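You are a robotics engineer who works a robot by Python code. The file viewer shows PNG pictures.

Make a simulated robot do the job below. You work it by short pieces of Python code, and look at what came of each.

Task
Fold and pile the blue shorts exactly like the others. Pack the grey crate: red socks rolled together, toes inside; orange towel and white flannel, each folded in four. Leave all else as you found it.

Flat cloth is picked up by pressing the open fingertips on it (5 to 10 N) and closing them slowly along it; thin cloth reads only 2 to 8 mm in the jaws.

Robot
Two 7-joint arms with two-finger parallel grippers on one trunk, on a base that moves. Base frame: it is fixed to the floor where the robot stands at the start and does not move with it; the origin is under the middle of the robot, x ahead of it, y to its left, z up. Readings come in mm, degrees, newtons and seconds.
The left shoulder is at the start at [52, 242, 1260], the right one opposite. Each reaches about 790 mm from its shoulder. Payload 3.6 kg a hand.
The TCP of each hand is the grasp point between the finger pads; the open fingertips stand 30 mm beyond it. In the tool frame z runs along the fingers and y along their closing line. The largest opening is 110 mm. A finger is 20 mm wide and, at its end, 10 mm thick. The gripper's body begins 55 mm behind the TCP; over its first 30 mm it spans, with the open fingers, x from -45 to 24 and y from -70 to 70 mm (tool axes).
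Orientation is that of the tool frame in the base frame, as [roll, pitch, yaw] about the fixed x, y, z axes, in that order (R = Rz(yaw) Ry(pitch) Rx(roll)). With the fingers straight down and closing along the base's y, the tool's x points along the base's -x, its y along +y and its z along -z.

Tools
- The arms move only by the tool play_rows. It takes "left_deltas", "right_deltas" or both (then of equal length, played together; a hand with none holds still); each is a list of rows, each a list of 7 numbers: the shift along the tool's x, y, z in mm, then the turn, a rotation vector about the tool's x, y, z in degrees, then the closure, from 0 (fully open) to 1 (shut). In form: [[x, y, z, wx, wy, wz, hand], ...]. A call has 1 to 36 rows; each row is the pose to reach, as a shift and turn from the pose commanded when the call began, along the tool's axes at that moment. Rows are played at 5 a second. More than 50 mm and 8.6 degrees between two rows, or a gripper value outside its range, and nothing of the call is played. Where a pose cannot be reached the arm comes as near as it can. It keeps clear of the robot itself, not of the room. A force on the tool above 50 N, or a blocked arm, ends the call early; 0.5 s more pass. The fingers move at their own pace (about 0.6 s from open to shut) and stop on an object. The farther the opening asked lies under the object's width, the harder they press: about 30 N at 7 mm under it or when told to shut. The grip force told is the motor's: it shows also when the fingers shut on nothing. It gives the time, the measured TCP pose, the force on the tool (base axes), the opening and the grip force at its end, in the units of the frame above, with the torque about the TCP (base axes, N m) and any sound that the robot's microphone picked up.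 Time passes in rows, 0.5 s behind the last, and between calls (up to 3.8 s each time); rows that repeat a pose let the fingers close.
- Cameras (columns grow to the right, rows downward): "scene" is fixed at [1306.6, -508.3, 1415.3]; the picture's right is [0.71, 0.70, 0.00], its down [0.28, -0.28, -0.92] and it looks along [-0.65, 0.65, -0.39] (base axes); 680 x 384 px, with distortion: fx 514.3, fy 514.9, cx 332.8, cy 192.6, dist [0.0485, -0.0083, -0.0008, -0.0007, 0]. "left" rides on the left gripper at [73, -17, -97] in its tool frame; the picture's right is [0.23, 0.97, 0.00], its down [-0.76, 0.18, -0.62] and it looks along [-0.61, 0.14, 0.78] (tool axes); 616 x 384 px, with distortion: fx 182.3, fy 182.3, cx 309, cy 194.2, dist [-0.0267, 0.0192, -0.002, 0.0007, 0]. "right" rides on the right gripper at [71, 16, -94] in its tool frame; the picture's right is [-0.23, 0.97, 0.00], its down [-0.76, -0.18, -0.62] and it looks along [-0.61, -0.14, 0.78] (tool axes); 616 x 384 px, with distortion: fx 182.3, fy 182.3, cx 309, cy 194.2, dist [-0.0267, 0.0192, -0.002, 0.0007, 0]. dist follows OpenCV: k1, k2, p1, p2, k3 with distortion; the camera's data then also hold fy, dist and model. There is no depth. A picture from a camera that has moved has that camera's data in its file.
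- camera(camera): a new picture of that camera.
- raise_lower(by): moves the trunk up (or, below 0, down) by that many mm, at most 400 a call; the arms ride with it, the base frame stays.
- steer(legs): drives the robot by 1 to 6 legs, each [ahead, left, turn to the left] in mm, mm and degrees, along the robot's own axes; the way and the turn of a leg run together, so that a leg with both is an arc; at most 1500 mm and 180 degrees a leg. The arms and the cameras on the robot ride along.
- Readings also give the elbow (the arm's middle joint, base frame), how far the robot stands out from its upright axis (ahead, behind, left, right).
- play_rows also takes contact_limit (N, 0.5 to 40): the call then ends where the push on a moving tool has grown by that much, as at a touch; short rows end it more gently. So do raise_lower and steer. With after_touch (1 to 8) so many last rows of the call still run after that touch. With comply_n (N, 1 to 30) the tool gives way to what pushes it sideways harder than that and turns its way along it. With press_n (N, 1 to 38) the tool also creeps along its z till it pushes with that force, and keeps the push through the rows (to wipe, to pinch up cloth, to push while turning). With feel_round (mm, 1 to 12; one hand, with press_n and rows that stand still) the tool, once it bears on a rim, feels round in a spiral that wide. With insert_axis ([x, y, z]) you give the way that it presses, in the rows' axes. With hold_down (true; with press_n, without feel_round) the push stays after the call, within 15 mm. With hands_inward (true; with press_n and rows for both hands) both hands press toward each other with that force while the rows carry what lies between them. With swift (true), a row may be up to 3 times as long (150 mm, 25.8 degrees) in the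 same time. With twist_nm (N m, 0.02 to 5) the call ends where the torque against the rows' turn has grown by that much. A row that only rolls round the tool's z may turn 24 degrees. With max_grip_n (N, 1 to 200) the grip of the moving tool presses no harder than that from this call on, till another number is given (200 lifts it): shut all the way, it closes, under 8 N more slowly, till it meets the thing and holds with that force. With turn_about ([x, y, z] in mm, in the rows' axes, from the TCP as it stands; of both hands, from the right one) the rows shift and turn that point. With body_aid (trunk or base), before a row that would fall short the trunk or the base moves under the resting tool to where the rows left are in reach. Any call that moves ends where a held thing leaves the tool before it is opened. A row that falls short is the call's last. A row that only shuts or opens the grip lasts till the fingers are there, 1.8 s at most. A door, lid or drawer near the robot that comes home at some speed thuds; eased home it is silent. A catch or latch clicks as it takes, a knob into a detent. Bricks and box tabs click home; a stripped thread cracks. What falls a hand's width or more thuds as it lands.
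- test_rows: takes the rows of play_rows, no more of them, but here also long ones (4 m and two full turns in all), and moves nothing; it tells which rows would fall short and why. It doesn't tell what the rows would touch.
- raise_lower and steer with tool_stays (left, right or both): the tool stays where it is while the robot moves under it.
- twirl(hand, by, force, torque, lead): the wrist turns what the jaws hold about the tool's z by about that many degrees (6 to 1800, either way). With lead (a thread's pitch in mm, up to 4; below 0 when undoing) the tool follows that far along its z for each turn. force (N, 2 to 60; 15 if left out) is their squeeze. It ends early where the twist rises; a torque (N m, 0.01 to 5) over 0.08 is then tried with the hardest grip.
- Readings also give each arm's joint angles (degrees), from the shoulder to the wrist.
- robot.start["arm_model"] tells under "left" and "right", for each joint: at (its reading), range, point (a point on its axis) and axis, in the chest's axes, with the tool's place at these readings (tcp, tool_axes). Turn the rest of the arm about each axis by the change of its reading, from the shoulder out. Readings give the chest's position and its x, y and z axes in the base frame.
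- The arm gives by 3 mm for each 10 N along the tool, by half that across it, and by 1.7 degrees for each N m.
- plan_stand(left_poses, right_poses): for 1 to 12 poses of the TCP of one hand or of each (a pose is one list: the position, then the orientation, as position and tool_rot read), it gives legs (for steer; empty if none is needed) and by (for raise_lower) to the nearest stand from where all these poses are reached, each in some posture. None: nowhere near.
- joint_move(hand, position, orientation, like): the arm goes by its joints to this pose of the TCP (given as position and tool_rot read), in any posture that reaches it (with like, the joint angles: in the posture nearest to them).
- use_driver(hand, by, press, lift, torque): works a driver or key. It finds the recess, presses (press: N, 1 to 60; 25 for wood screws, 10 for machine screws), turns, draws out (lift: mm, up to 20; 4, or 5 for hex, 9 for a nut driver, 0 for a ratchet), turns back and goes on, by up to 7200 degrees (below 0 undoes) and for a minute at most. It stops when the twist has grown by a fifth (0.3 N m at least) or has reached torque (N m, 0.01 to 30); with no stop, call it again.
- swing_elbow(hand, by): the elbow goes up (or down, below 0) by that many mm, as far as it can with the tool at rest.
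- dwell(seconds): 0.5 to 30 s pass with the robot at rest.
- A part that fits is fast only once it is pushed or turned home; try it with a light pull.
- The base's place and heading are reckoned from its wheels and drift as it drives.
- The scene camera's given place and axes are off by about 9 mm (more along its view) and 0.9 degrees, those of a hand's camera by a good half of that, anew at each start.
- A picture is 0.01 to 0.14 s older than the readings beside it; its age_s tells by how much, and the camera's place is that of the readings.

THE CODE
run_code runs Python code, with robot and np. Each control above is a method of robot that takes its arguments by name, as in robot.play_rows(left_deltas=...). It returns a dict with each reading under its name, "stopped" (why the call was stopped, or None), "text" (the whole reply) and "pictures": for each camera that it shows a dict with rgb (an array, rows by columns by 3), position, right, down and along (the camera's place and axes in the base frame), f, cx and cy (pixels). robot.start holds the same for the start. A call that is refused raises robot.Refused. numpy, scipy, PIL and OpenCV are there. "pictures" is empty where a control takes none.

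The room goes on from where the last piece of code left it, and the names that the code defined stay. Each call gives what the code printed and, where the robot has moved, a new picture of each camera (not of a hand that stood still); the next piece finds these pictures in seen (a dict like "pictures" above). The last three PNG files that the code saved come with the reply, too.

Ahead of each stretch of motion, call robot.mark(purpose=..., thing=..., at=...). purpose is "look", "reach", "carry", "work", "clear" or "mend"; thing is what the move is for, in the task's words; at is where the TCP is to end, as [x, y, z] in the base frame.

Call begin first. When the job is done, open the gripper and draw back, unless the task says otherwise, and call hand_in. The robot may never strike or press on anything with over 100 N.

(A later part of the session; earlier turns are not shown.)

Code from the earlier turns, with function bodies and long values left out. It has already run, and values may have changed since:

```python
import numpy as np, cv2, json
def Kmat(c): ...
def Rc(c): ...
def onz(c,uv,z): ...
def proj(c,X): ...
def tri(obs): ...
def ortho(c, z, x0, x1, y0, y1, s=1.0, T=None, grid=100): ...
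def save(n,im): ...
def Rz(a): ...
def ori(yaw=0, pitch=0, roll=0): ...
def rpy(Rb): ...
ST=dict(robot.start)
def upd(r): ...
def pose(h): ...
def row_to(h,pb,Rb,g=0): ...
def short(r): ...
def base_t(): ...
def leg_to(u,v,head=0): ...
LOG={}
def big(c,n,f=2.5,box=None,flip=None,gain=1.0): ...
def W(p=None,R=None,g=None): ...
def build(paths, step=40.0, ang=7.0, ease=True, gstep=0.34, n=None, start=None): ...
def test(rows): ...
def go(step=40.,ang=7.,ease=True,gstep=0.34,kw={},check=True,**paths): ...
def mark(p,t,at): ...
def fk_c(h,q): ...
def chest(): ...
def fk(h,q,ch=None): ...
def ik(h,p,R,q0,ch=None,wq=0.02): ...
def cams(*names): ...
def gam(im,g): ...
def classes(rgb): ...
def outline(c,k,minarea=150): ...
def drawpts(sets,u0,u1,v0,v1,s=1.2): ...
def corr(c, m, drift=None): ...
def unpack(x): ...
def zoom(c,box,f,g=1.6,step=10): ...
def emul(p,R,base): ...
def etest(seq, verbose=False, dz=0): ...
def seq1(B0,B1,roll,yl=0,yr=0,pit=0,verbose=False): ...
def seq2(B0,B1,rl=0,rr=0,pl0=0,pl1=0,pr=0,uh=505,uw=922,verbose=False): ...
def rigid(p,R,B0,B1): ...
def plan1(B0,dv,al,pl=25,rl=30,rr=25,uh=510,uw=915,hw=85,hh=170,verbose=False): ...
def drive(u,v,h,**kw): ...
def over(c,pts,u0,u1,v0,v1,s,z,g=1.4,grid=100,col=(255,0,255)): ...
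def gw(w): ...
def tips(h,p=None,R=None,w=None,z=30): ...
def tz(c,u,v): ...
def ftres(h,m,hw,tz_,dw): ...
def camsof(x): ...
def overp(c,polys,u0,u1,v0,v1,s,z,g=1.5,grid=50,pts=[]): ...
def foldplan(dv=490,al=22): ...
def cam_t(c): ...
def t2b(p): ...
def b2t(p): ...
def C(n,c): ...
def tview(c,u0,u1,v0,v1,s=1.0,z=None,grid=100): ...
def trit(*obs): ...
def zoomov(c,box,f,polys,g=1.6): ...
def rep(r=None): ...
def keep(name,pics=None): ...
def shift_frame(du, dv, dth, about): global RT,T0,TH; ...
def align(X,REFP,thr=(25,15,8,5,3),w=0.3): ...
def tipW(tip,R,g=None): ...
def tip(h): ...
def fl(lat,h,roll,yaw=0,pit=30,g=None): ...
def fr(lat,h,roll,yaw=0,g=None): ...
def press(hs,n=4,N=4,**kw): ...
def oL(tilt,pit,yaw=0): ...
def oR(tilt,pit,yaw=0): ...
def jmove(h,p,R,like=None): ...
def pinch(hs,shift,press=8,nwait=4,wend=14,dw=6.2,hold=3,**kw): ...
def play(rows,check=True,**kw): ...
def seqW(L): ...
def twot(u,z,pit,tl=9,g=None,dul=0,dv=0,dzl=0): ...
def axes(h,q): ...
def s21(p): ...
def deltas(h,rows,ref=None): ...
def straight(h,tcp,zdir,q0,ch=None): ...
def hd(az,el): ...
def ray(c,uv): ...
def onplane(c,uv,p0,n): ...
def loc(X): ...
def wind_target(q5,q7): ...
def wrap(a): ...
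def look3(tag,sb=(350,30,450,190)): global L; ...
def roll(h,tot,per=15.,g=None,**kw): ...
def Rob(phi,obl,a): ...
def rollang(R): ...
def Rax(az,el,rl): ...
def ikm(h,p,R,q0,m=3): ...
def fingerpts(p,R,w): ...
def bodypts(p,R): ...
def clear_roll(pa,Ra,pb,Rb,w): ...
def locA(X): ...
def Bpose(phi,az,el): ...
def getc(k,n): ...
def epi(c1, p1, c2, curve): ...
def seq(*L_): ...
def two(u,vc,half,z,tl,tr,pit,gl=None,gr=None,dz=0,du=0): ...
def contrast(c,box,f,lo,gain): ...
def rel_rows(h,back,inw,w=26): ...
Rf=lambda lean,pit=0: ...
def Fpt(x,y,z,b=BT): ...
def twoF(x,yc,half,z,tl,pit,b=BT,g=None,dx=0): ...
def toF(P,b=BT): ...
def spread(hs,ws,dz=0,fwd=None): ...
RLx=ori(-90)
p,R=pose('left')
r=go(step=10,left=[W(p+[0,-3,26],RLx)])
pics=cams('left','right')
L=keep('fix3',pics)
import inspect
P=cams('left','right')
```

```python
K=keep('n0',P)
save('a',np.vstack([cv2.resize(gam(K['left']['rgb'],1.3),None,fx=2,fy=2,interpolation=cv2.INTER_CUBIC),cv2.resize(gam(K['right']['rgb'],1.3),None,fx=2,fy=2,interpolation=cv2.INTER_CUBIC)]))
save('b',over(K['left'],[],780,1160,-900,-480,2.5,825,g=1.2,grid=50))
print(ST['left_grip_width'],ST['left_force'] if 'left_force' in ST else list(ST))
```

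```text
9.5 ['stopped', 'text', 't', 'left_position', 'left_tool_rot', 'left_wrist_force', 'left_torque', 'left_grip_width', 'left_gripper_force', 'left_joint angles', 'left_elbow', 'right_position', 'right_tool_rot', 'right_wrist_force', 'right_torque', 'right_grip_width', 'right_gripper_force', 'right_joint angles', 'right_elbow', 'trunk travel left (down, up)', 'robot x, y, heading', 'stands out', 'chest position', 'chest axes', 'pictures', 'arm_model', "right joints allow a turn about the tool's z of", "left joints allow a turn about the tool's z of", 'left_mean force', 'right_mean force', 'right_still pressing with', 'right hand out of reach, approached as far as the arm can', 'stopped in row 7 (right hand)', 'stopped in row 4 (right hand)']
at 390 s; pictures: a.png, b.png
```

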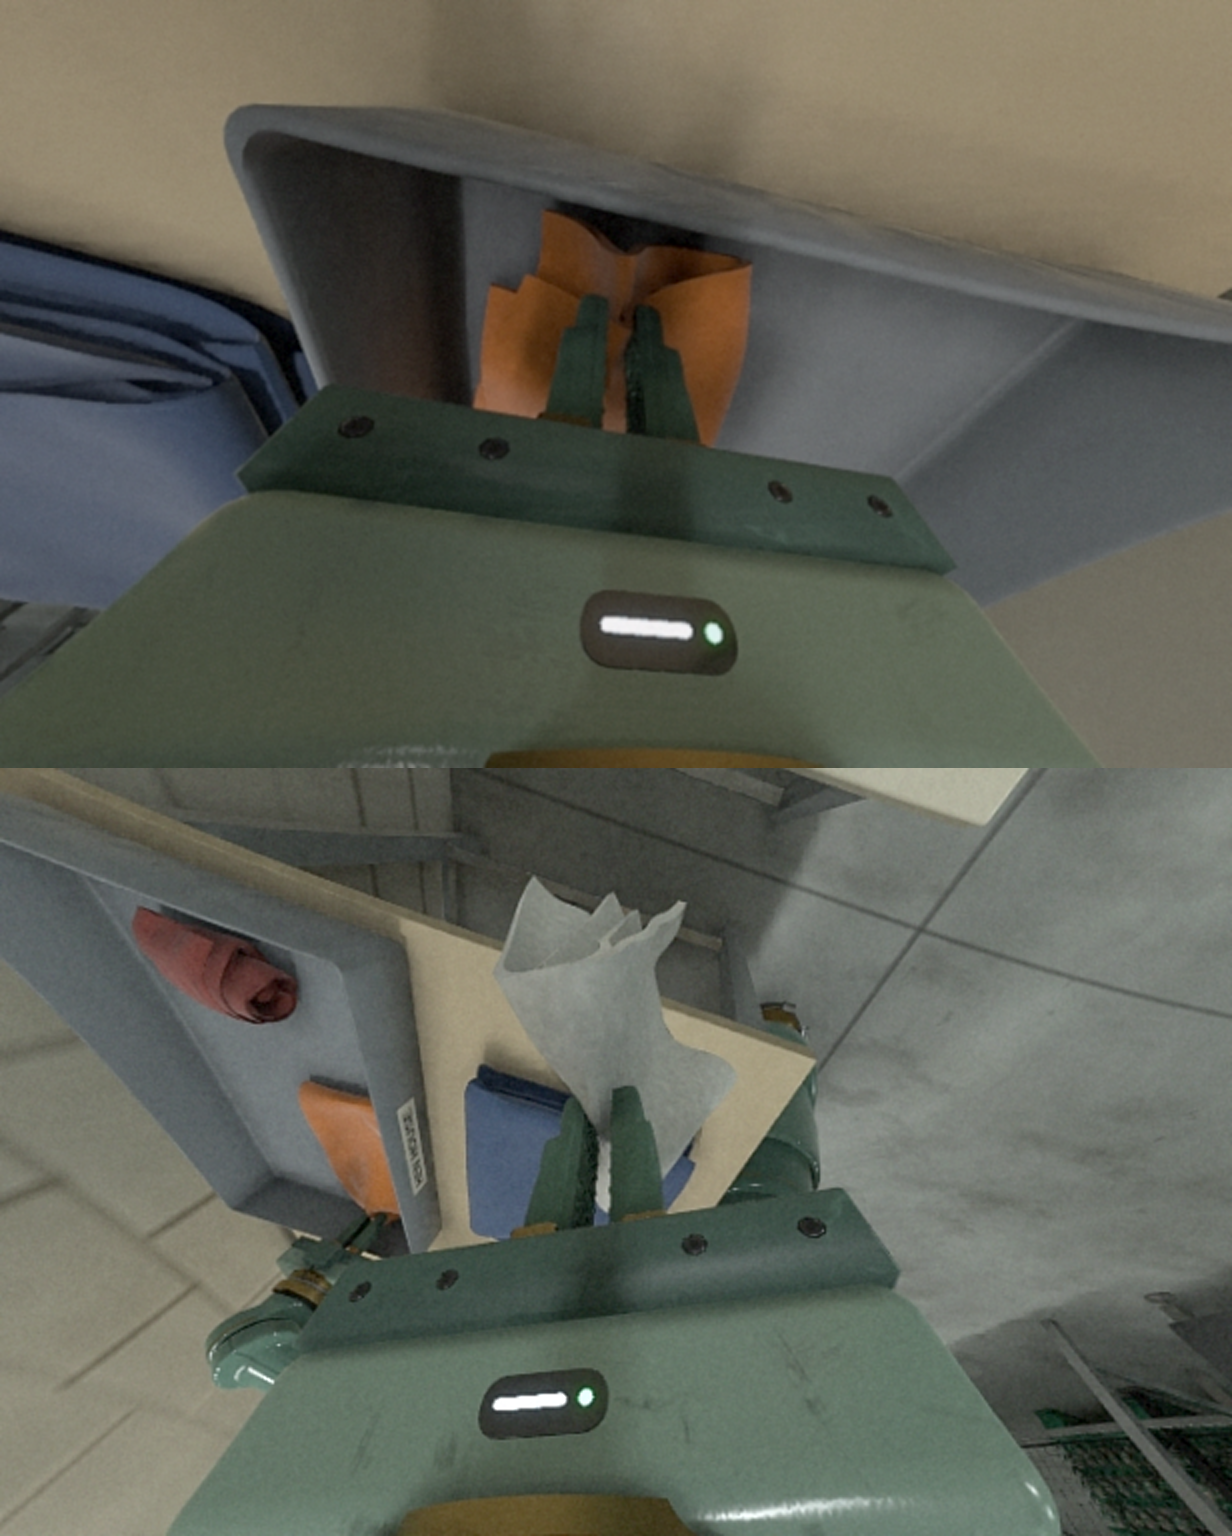

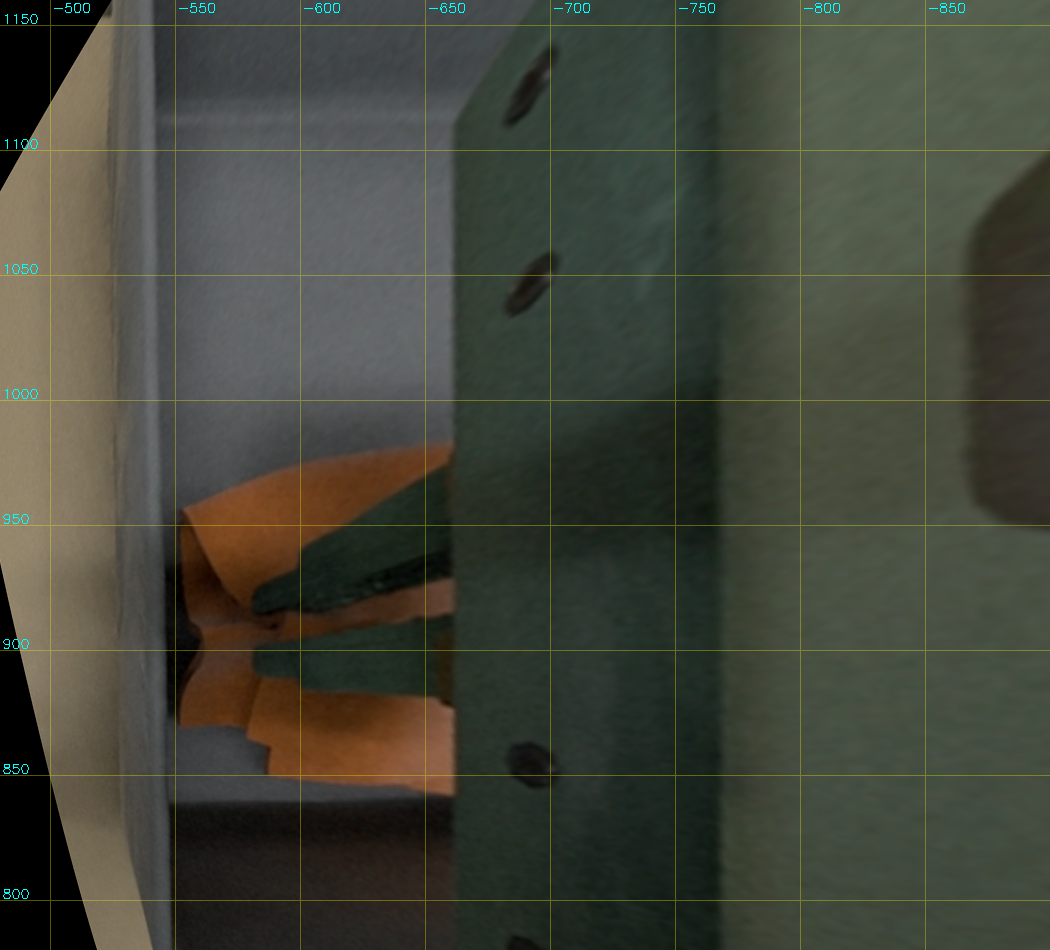

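```python
p,R=pose('left')
mark('mend','orange towel',(905,-602,862))
r=go(step=8,left=[W((905,-602,866),R)])
K1=keep('n1',cams('left','right'))
a=np.hstack([zoom(getc('n0','left'),(220,80,400,230),4,1.3),zoom(K1['left'],(220,80,400,230),4,1.3)])
b=np.hstack([zoom(getc('n0','right'),(130,140,250,240),6,1.3),zoom(K1['right'],(130,140,250,240),6,1.3)])
save('a',np.vstack([a,b]))
print(pose('left')[0],ST['left_wrist_force'],ST['left_grip_width'])
```

```text
[ 905.05535306 -601.76630425  865.4       ] [-0.5, 0.6, 0.0] 9.5
at 392 s; pictures: scene, left, a.png
```

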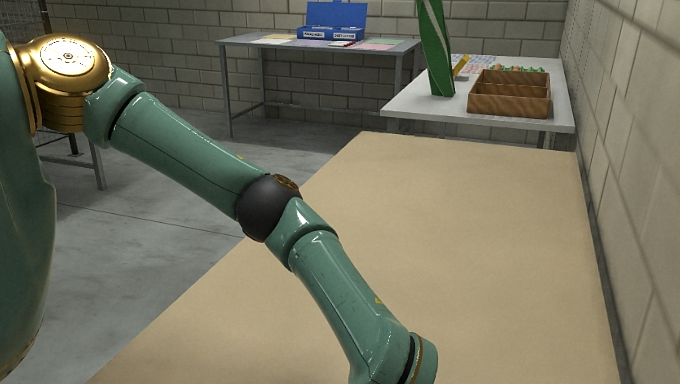

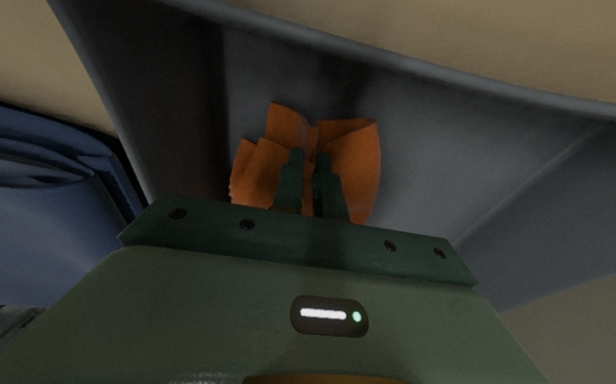

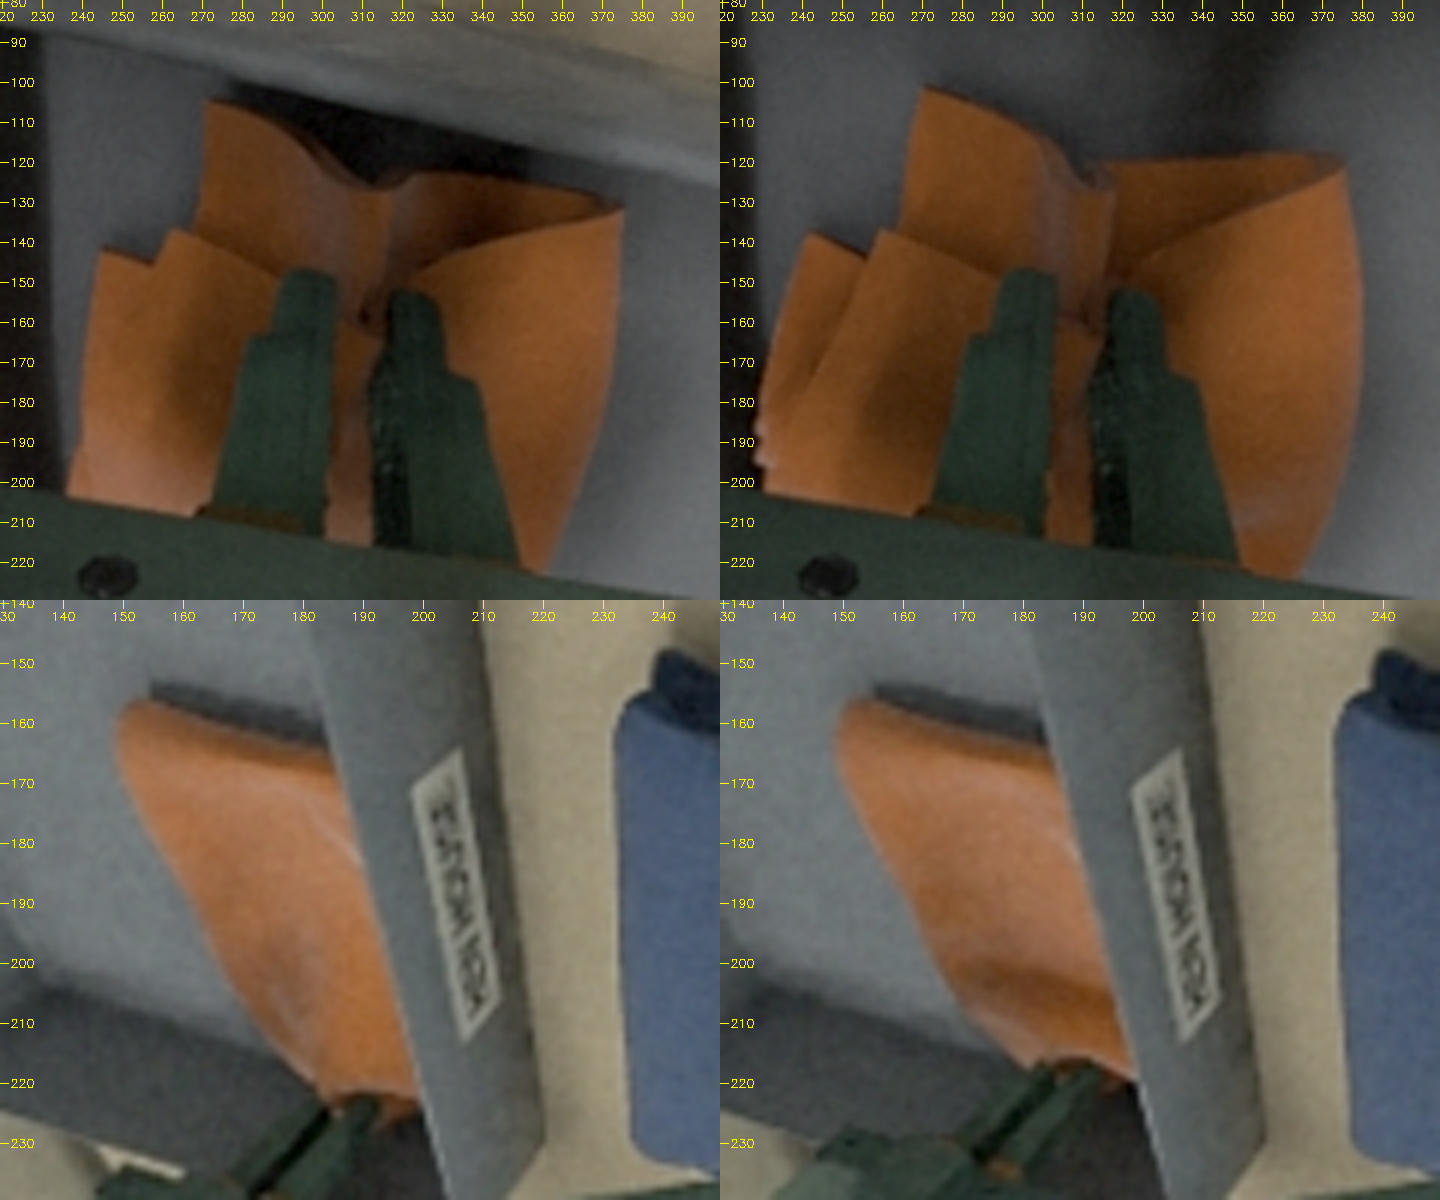

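```python
for k,px in (('n0',(245,141)),('n1',(243,138))):
    print([onz(getc(k,'left'),*px,z).round(0) if 0 else None for z in (815,)])
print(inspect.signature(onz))
p,R=pose('left')
mark('mend','orange towel',(905,-604,925))
r=go(step=18,left=[W((905,-604,925),R)])
K2=keep('n2',cams('left','right'))
a=np.hstack([zoom(getc('n1','left'),(220,80,400,230),4,1.3),zoom(K2['left'],(220,80,400,230),4,1.3)])
b=np.hstack([zoom(getc('n1','right'),(130,140,250,240),6,1.3),zoom(K2['right'],(130,140,250,240),6,1.3)])
save('a',np.vstack([a,b]))
print(pose('left')[0],ST['left_wrist_force'],ST['left_grip_width'])
```

```text
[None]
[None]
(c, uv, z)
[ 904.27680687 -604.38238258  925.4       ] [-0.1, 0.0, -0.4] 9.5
at 393 s; pictures: scene, left, a.png
```

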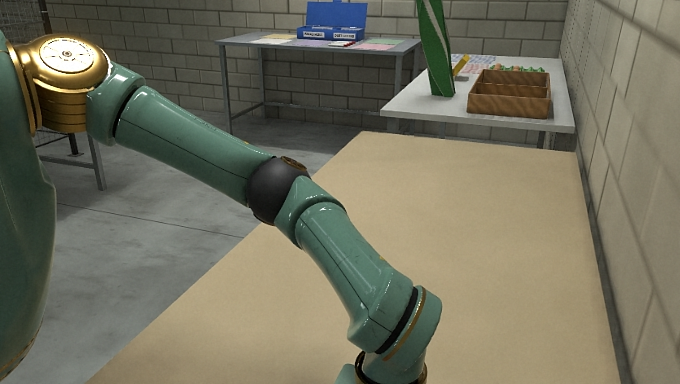

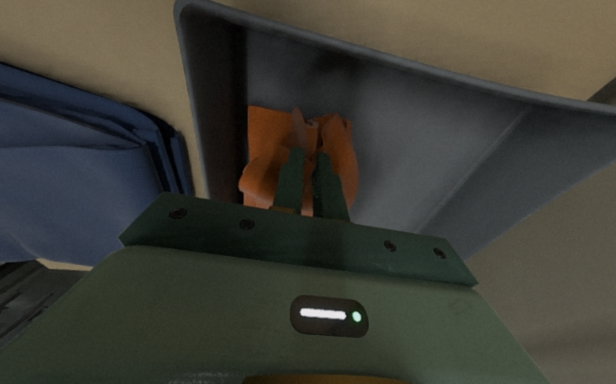

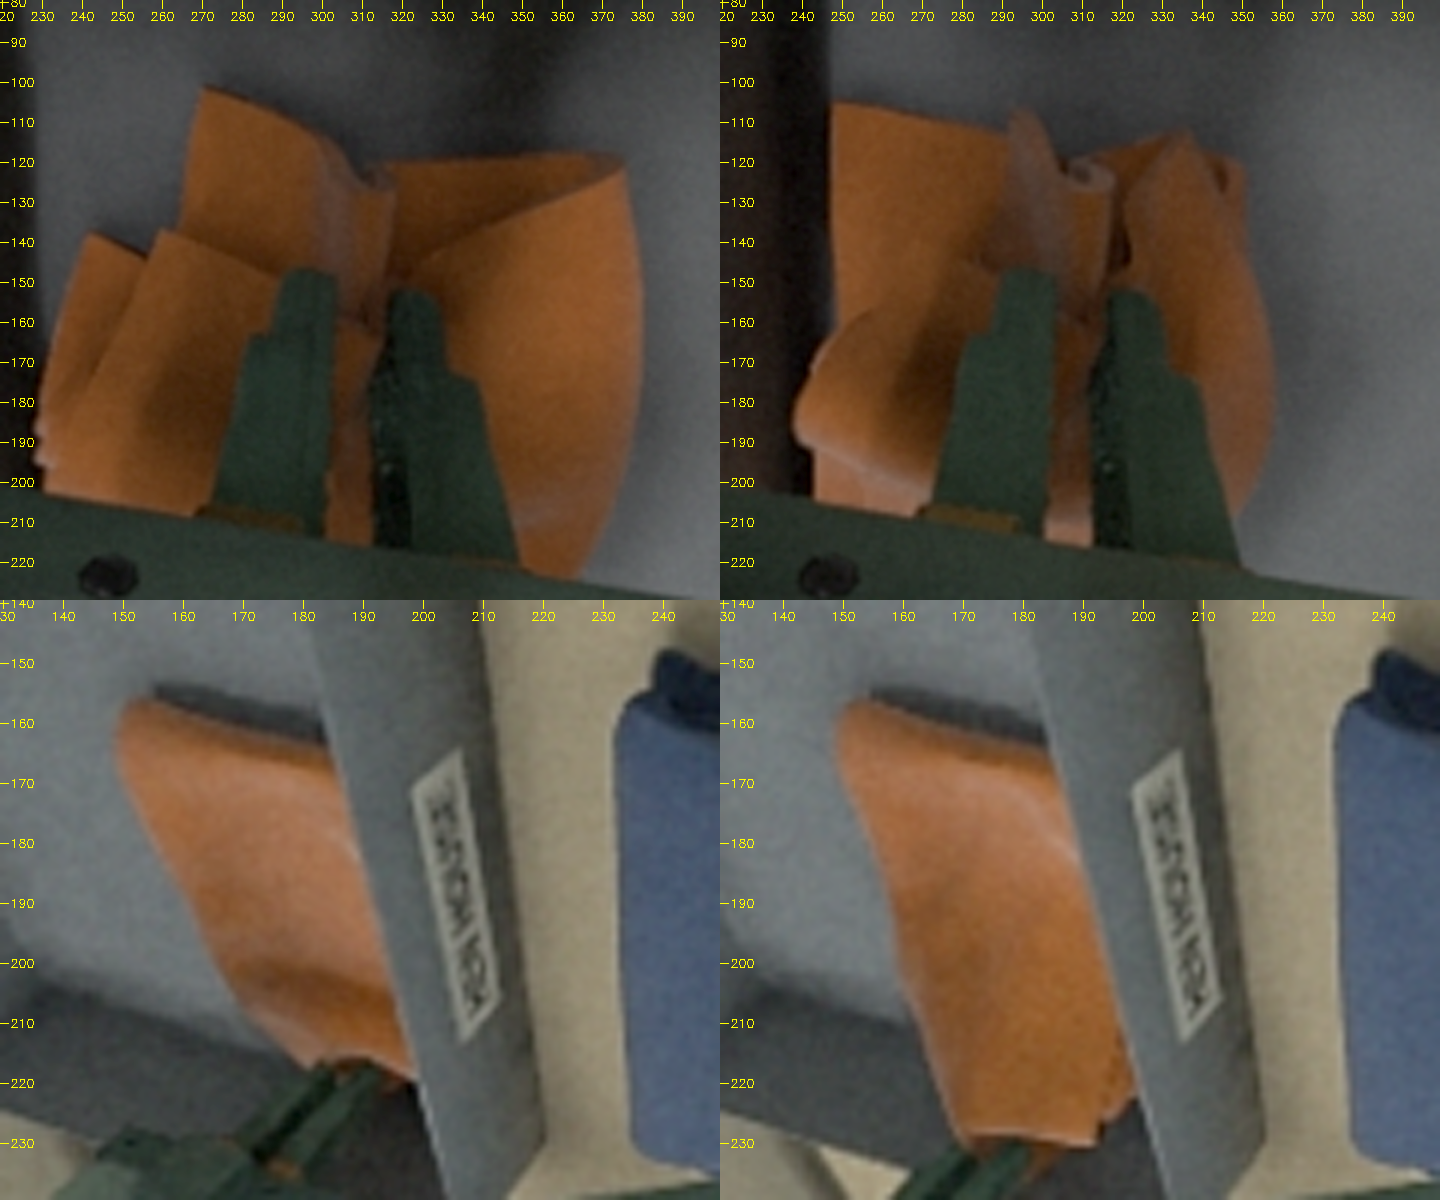

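```python
c=K2['left']
for px in [(247,105),(290,112),(350,120),(345,117),(352,150)]:
    print(px,[onz(c,px,z).round(0) for z in (812,818)])
print('n1',onz(getc('n1','left'),(243,138),815).round(0),onz(getc('n0','left'),(245,141),815).round(0))
save('a',over(c,[],780,1060,-760,-500,4,815,g=1.2,grid=20))
cr=K2['right']
print([onz(cr,px,z).round(0) for px in [(149,158),(186,168),(155,154)] for z in (812,825)])
print(list(LOG)[-14:])
```

```text
(247, 105) [array([ 834., -597.,  812.]), array([ 836., -595.,  818.])]
(290, 112) [array([ 881., -594.,  812.]), array([ 881., -592.,  818.])]
(350, 120) [array([ 949., -586.,  812.]), array([ 947., -585.,  818.])]
(345, 117) [array([ 942., -585.,  812.]), array([ 941., -583.,  818.])]
(352, 150) [array([ 965., -620.,  812.]), array([ 963., -618.,  818.])]
n1 [ 848. -605.  815.] [ 848. -591.  815.]
[array([1020., -773.,  812.]), array([1004., -788.,  825.]), array([ 908., -786.,  812.]), array([ 895., -800.,  825.]), array([ 995., -797.,  812.]), array([ 979., -811.,  825.])]
['fl5', 'fl6', 'fl7', 'fl8', 'fl9', 'fl10', 'fl11', 'fix0', 'fix1', 'fix2', 'fix3', 'n0', 'n1', 'n2']
at 393 s; pictures: a.png
```

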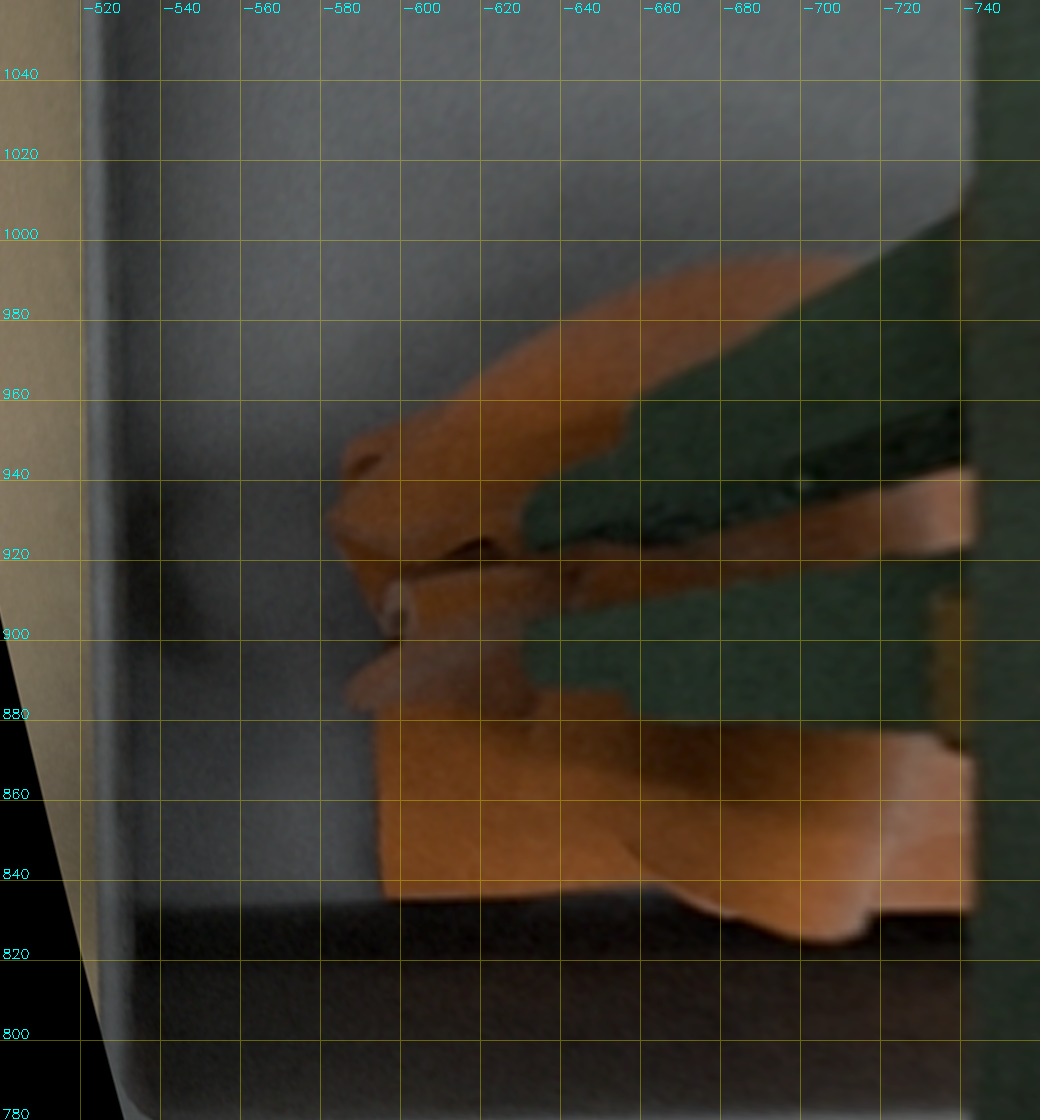

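```python
p,R=pose('left')
mark('mend','orange towel',(905,-580,856))
r=go(step=14,left=[W((905,-591,897),R),W((905,-582,872),R),W((905,-579,857),R)])
K3=keep('n3',cams('left','right'))
a=np.hstack([zoom(getc('n0','left'),(220,80,400,230),4,1.3),zoom(K3['left'],(220,80,400,230),4,1.3)])
b=np.hstack([zoom(getc('n0','right'),(130,140,250,240),6,1.3),zoom(K3['right'],(130,140,250,240),6,1.3)])
save('a',np.vstack([a,b]))
print(pose('left')[0],ST['left_wrist_force'],ST['left_grip_width'])
```

```text
[ 905.05462737 -578.81570514  857.        ] [-0.3, 0.3, 0.9] 9.4
at 395 s; pictures: scene, left, a.png
```

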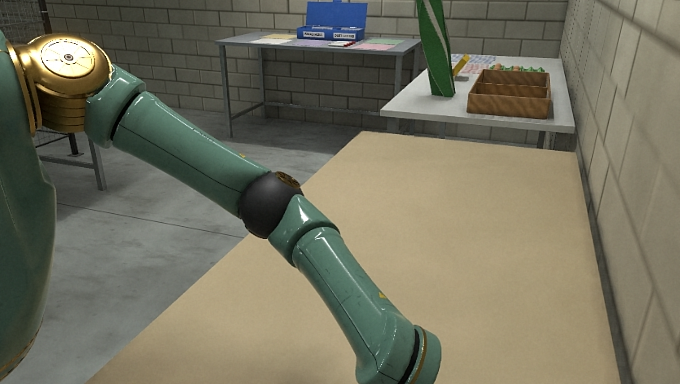

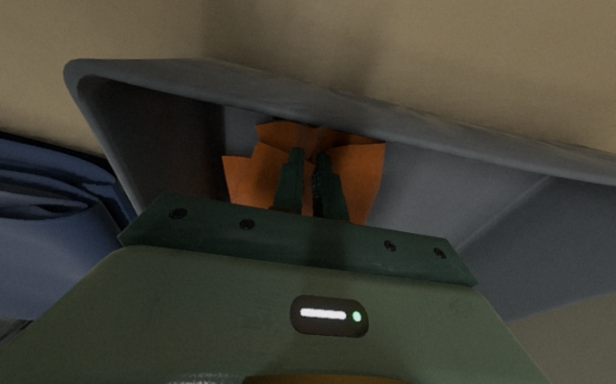

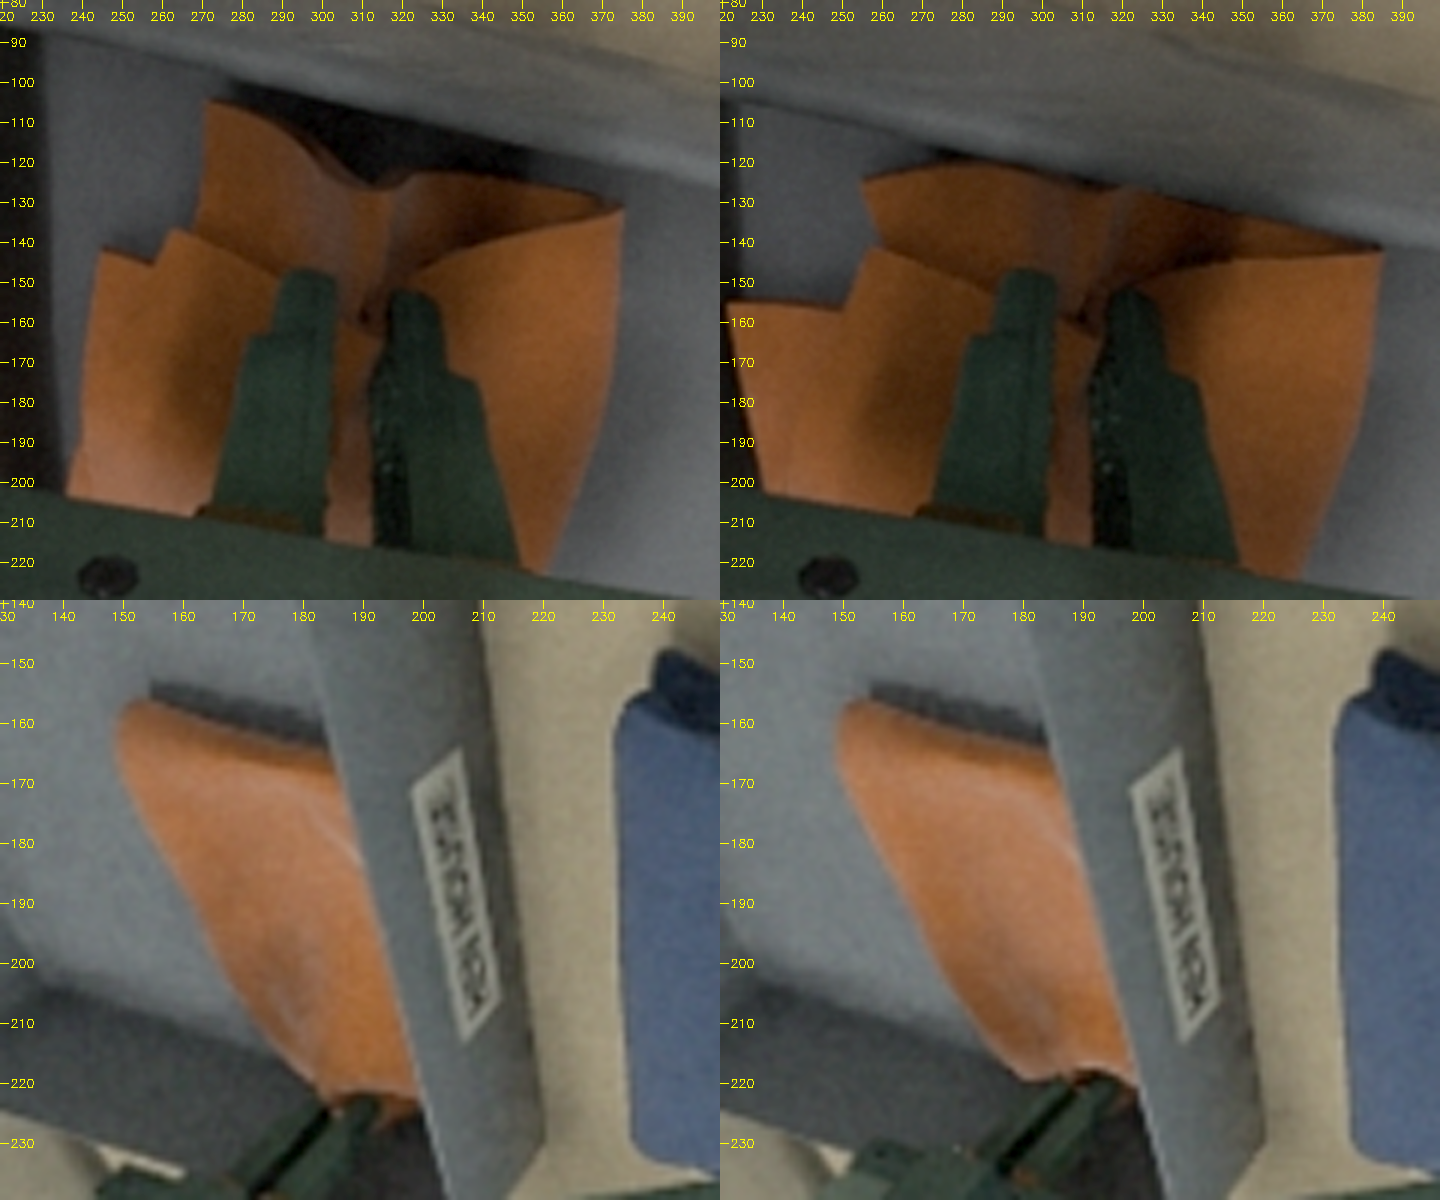

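```python
ims=[]
for k in ['fix0','fix1','fix2','fix3','n2','n3']:
    try:
        c=getc(k,'left'); print(k,np.round(c['position']) if 'position' in c else list(c))
        ims.append(zoom(c,(205,75,405,235),3,1.35,step=20))
    except Exception as e: print(k,e)
save('a',np.vstack([np.hstack(ims[i:i+2]) for i in range(0,len(ims)-1,2)]))
save('b',zoom(getc('n2','left'),(235,90,375,220),9,1.5))
```

```text
fix0 [ 910. -479. 1066.]
fix1 [ 890. -510.  951.]
fix2 [ 890. -511.  950.]
fix3 [ 890. -514.  977.]
n2 [ 889. -537. 1027.]
n3 [ 890. -512.  959.]
at 395 s; pictures: a.png, b.png
```

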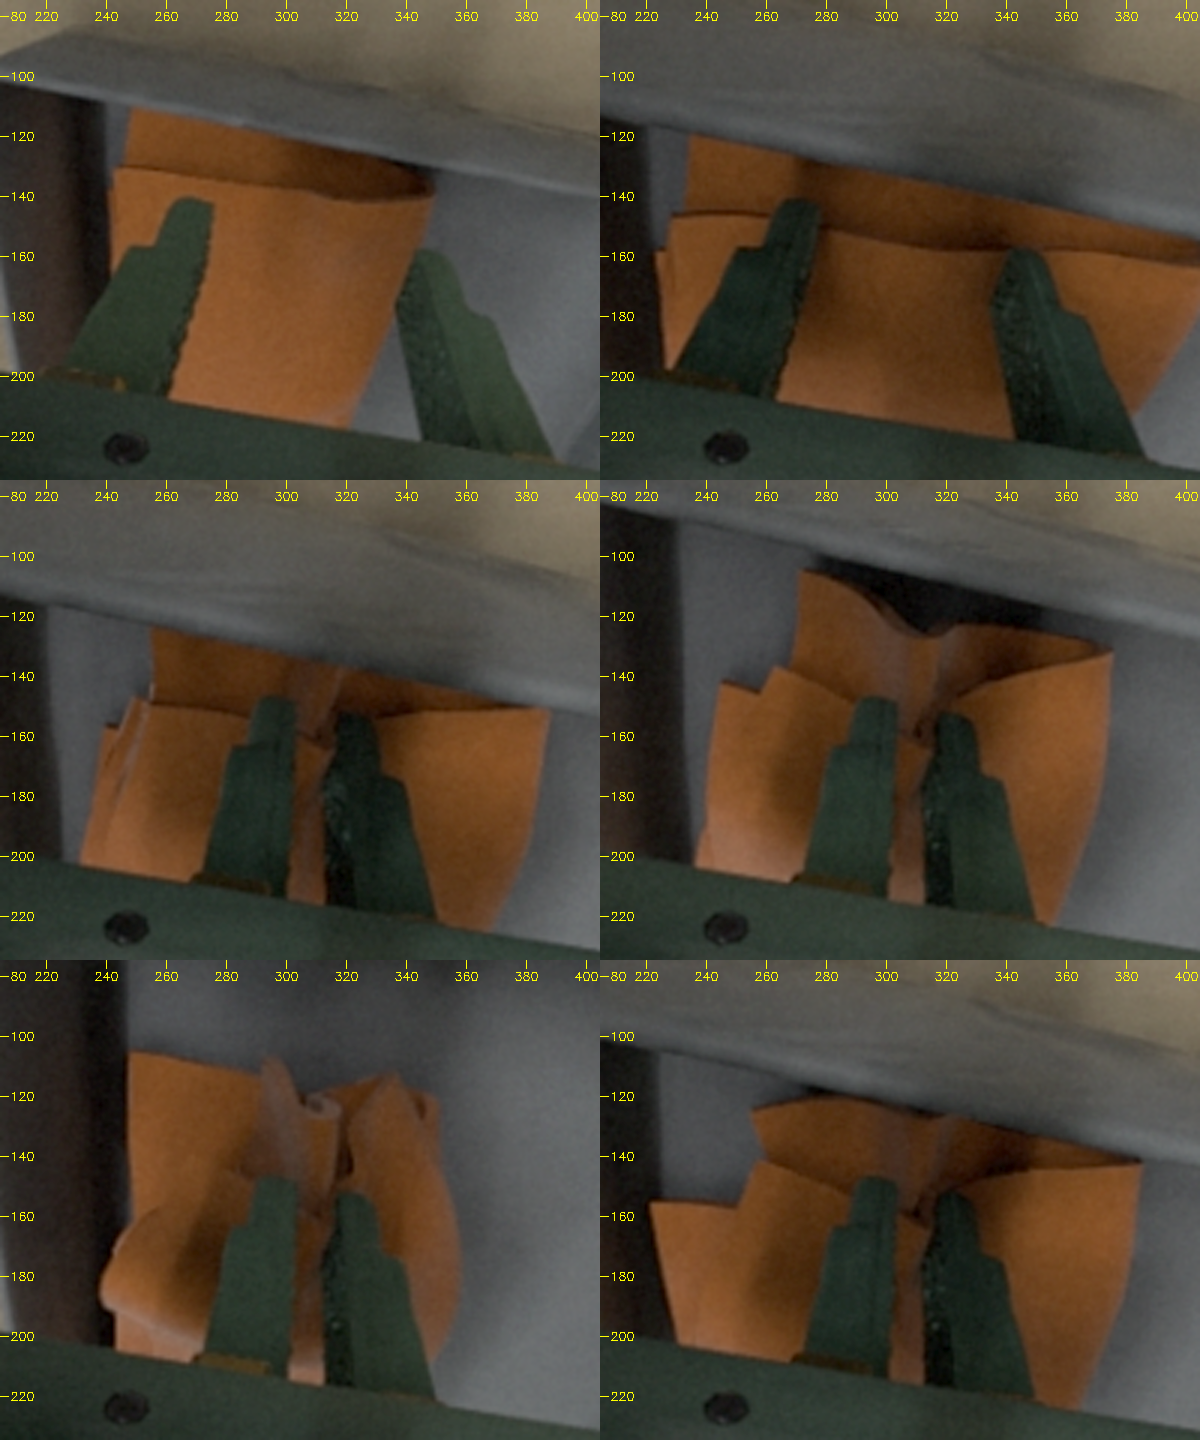

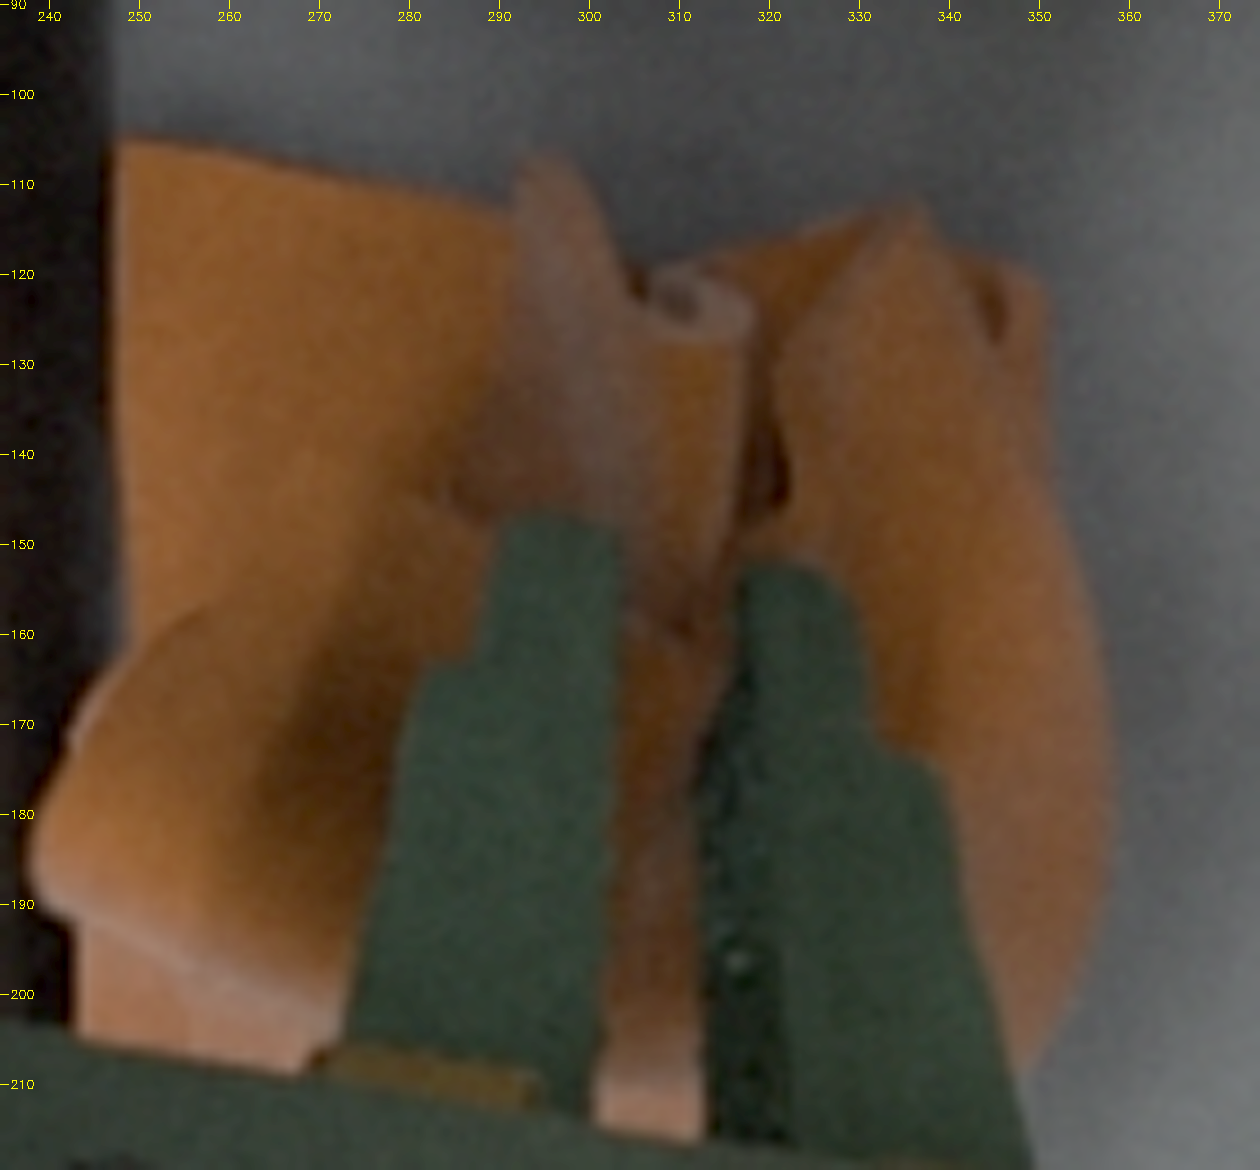

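```python
p,R=pose('left')
mark('mend','orange towel',(915,-570,866))
rows={'left':[(np.array([905,-578.5,851.]),R,1.0),(np.array([905,-578.5,850.]),R,gw(18)),(np.array([905,-578.5,849.5]),R,gw(30)),(np.array([905,-578.5,849.5]),R,gw(42)),(np.array([905,-578.5,850.]),R,gw(52)),(np.array([905,-578.5,858.]),R,gw(52)),(np.array([910,-576,872.]),R,gw(52)),(np.array([916,-574,882.]),R,gw(50))]}
r=play(rows)
K4=keep('n4',cams('left','right'))
a=np.hstack([zoom(K4['left'],(200,80,420,230),4,1.3),zoom(K4['right'],(130,140,250,240),6,1.3)])
save('a',a)
save('b',over(K4['left'],[],800,1020,-700,-520,5,820,g=1.2,grid=20))
print(pose('left')[0],ST['left_wrist_force'],ST['left_grip_width'])
```

```text
[ 916.61017687 -574.38408289  882.        ] [-0.2, 0.3, -0.3] 49.0
at 397 s; pictures: scene, left, a.png, b.png
```

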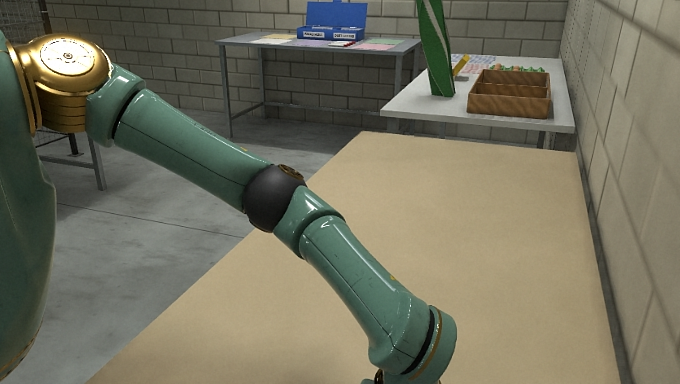

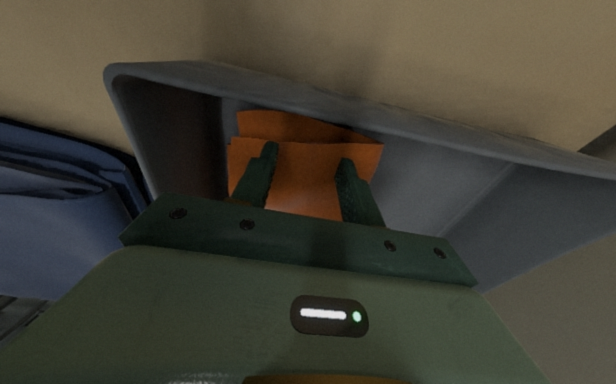

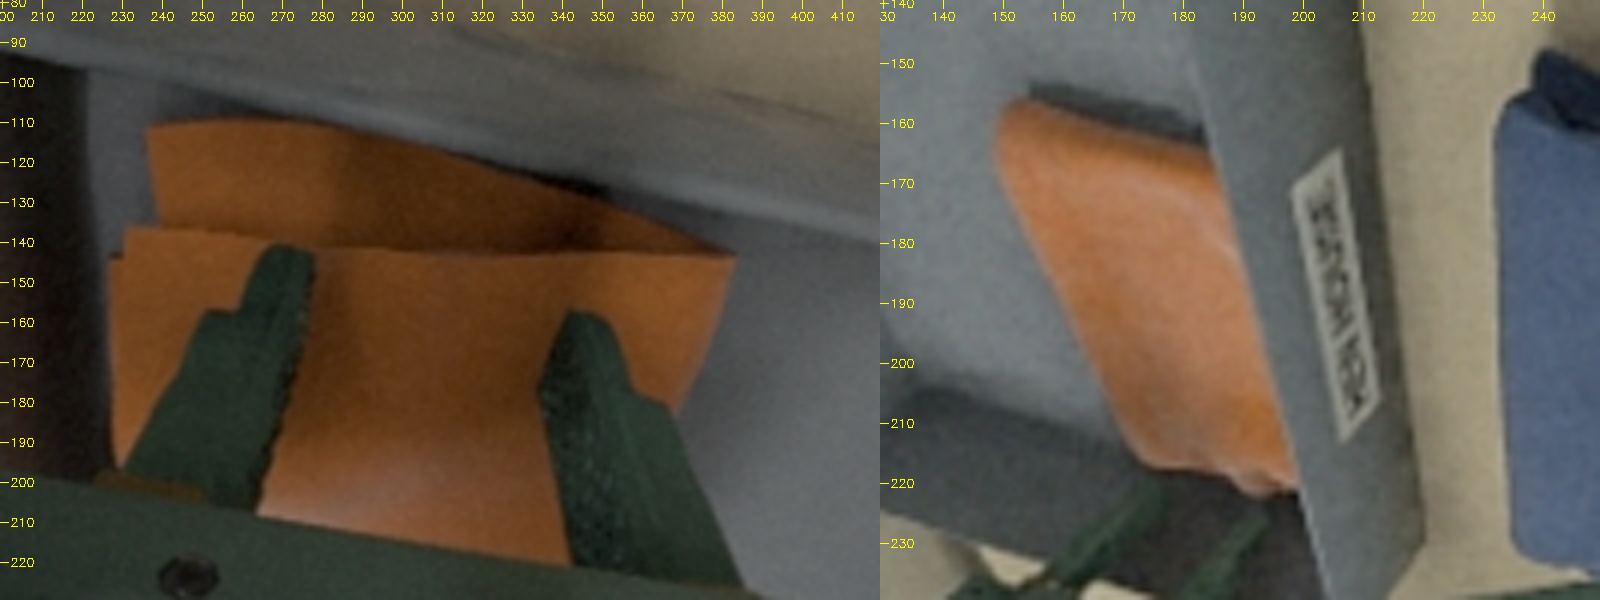

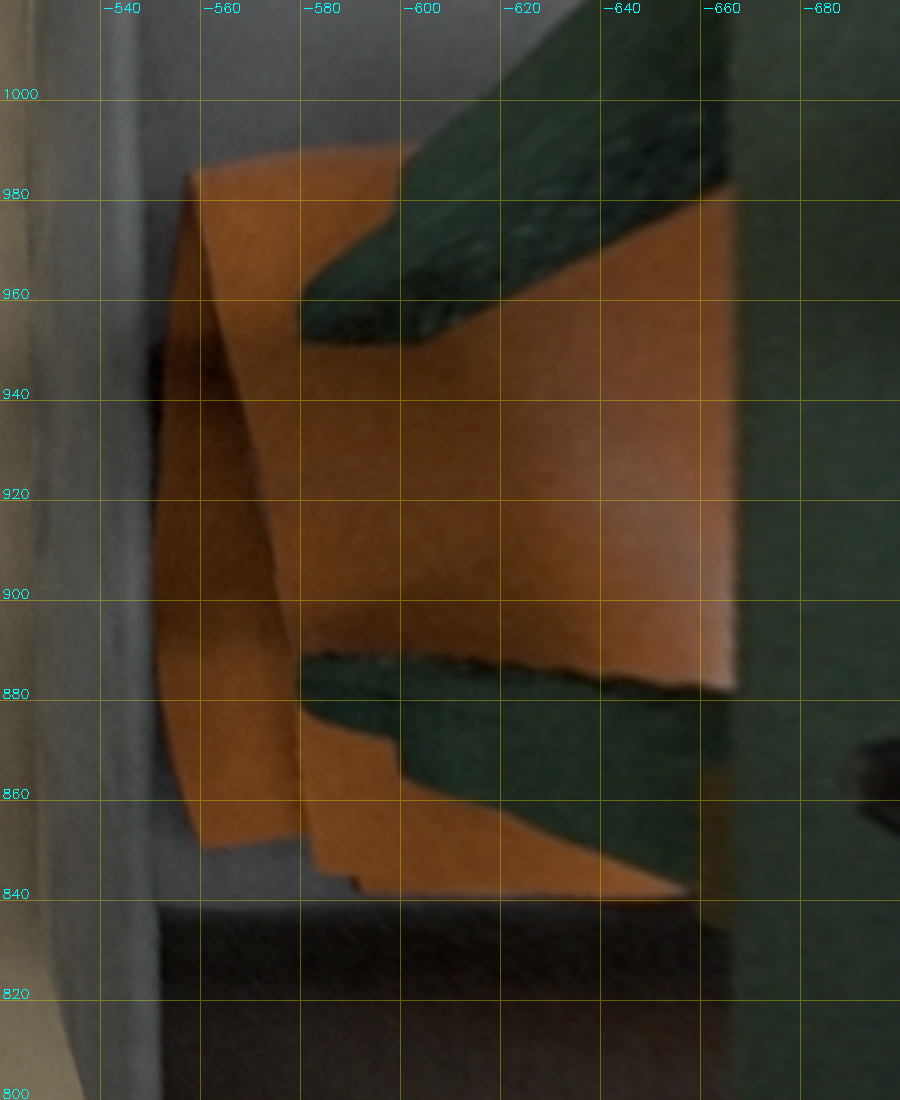

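```python
R=ori(-90)
print(etest([(base_t(),{'left':(p_,R)}) for p_ in [(932,-567,850),(932,-660,1005),(932,-740,1065),(932,-800,1058)]]))
mark('mend','orange towel',(932,-567,848))
r=go(step=14,left=[W((928,-569,868),R,gw(44)),W((932,-567,851),R,gw(44))])
K5=keep('n5',cams('left'))
print(pose('left')[0],ST['left_wrist_force'],ST['left_grip_width'])
save('a',np.hstack([zoom(K5['left'],(200,80,420,230),4,1.3),cv2.resize(over(K5['left'],[],800,1020,-700,-520,5,820,g=1.2,grid=20),(491,600))]))
```

```text
left rows 4: the arm is stretched 17.0 mm and 0.0
[ 931.62044603 -567.03957341  851.1       ] [-0.5, 0.0, 0.9] 43.9
at 398 s; pictures: scene, left, a.png
```

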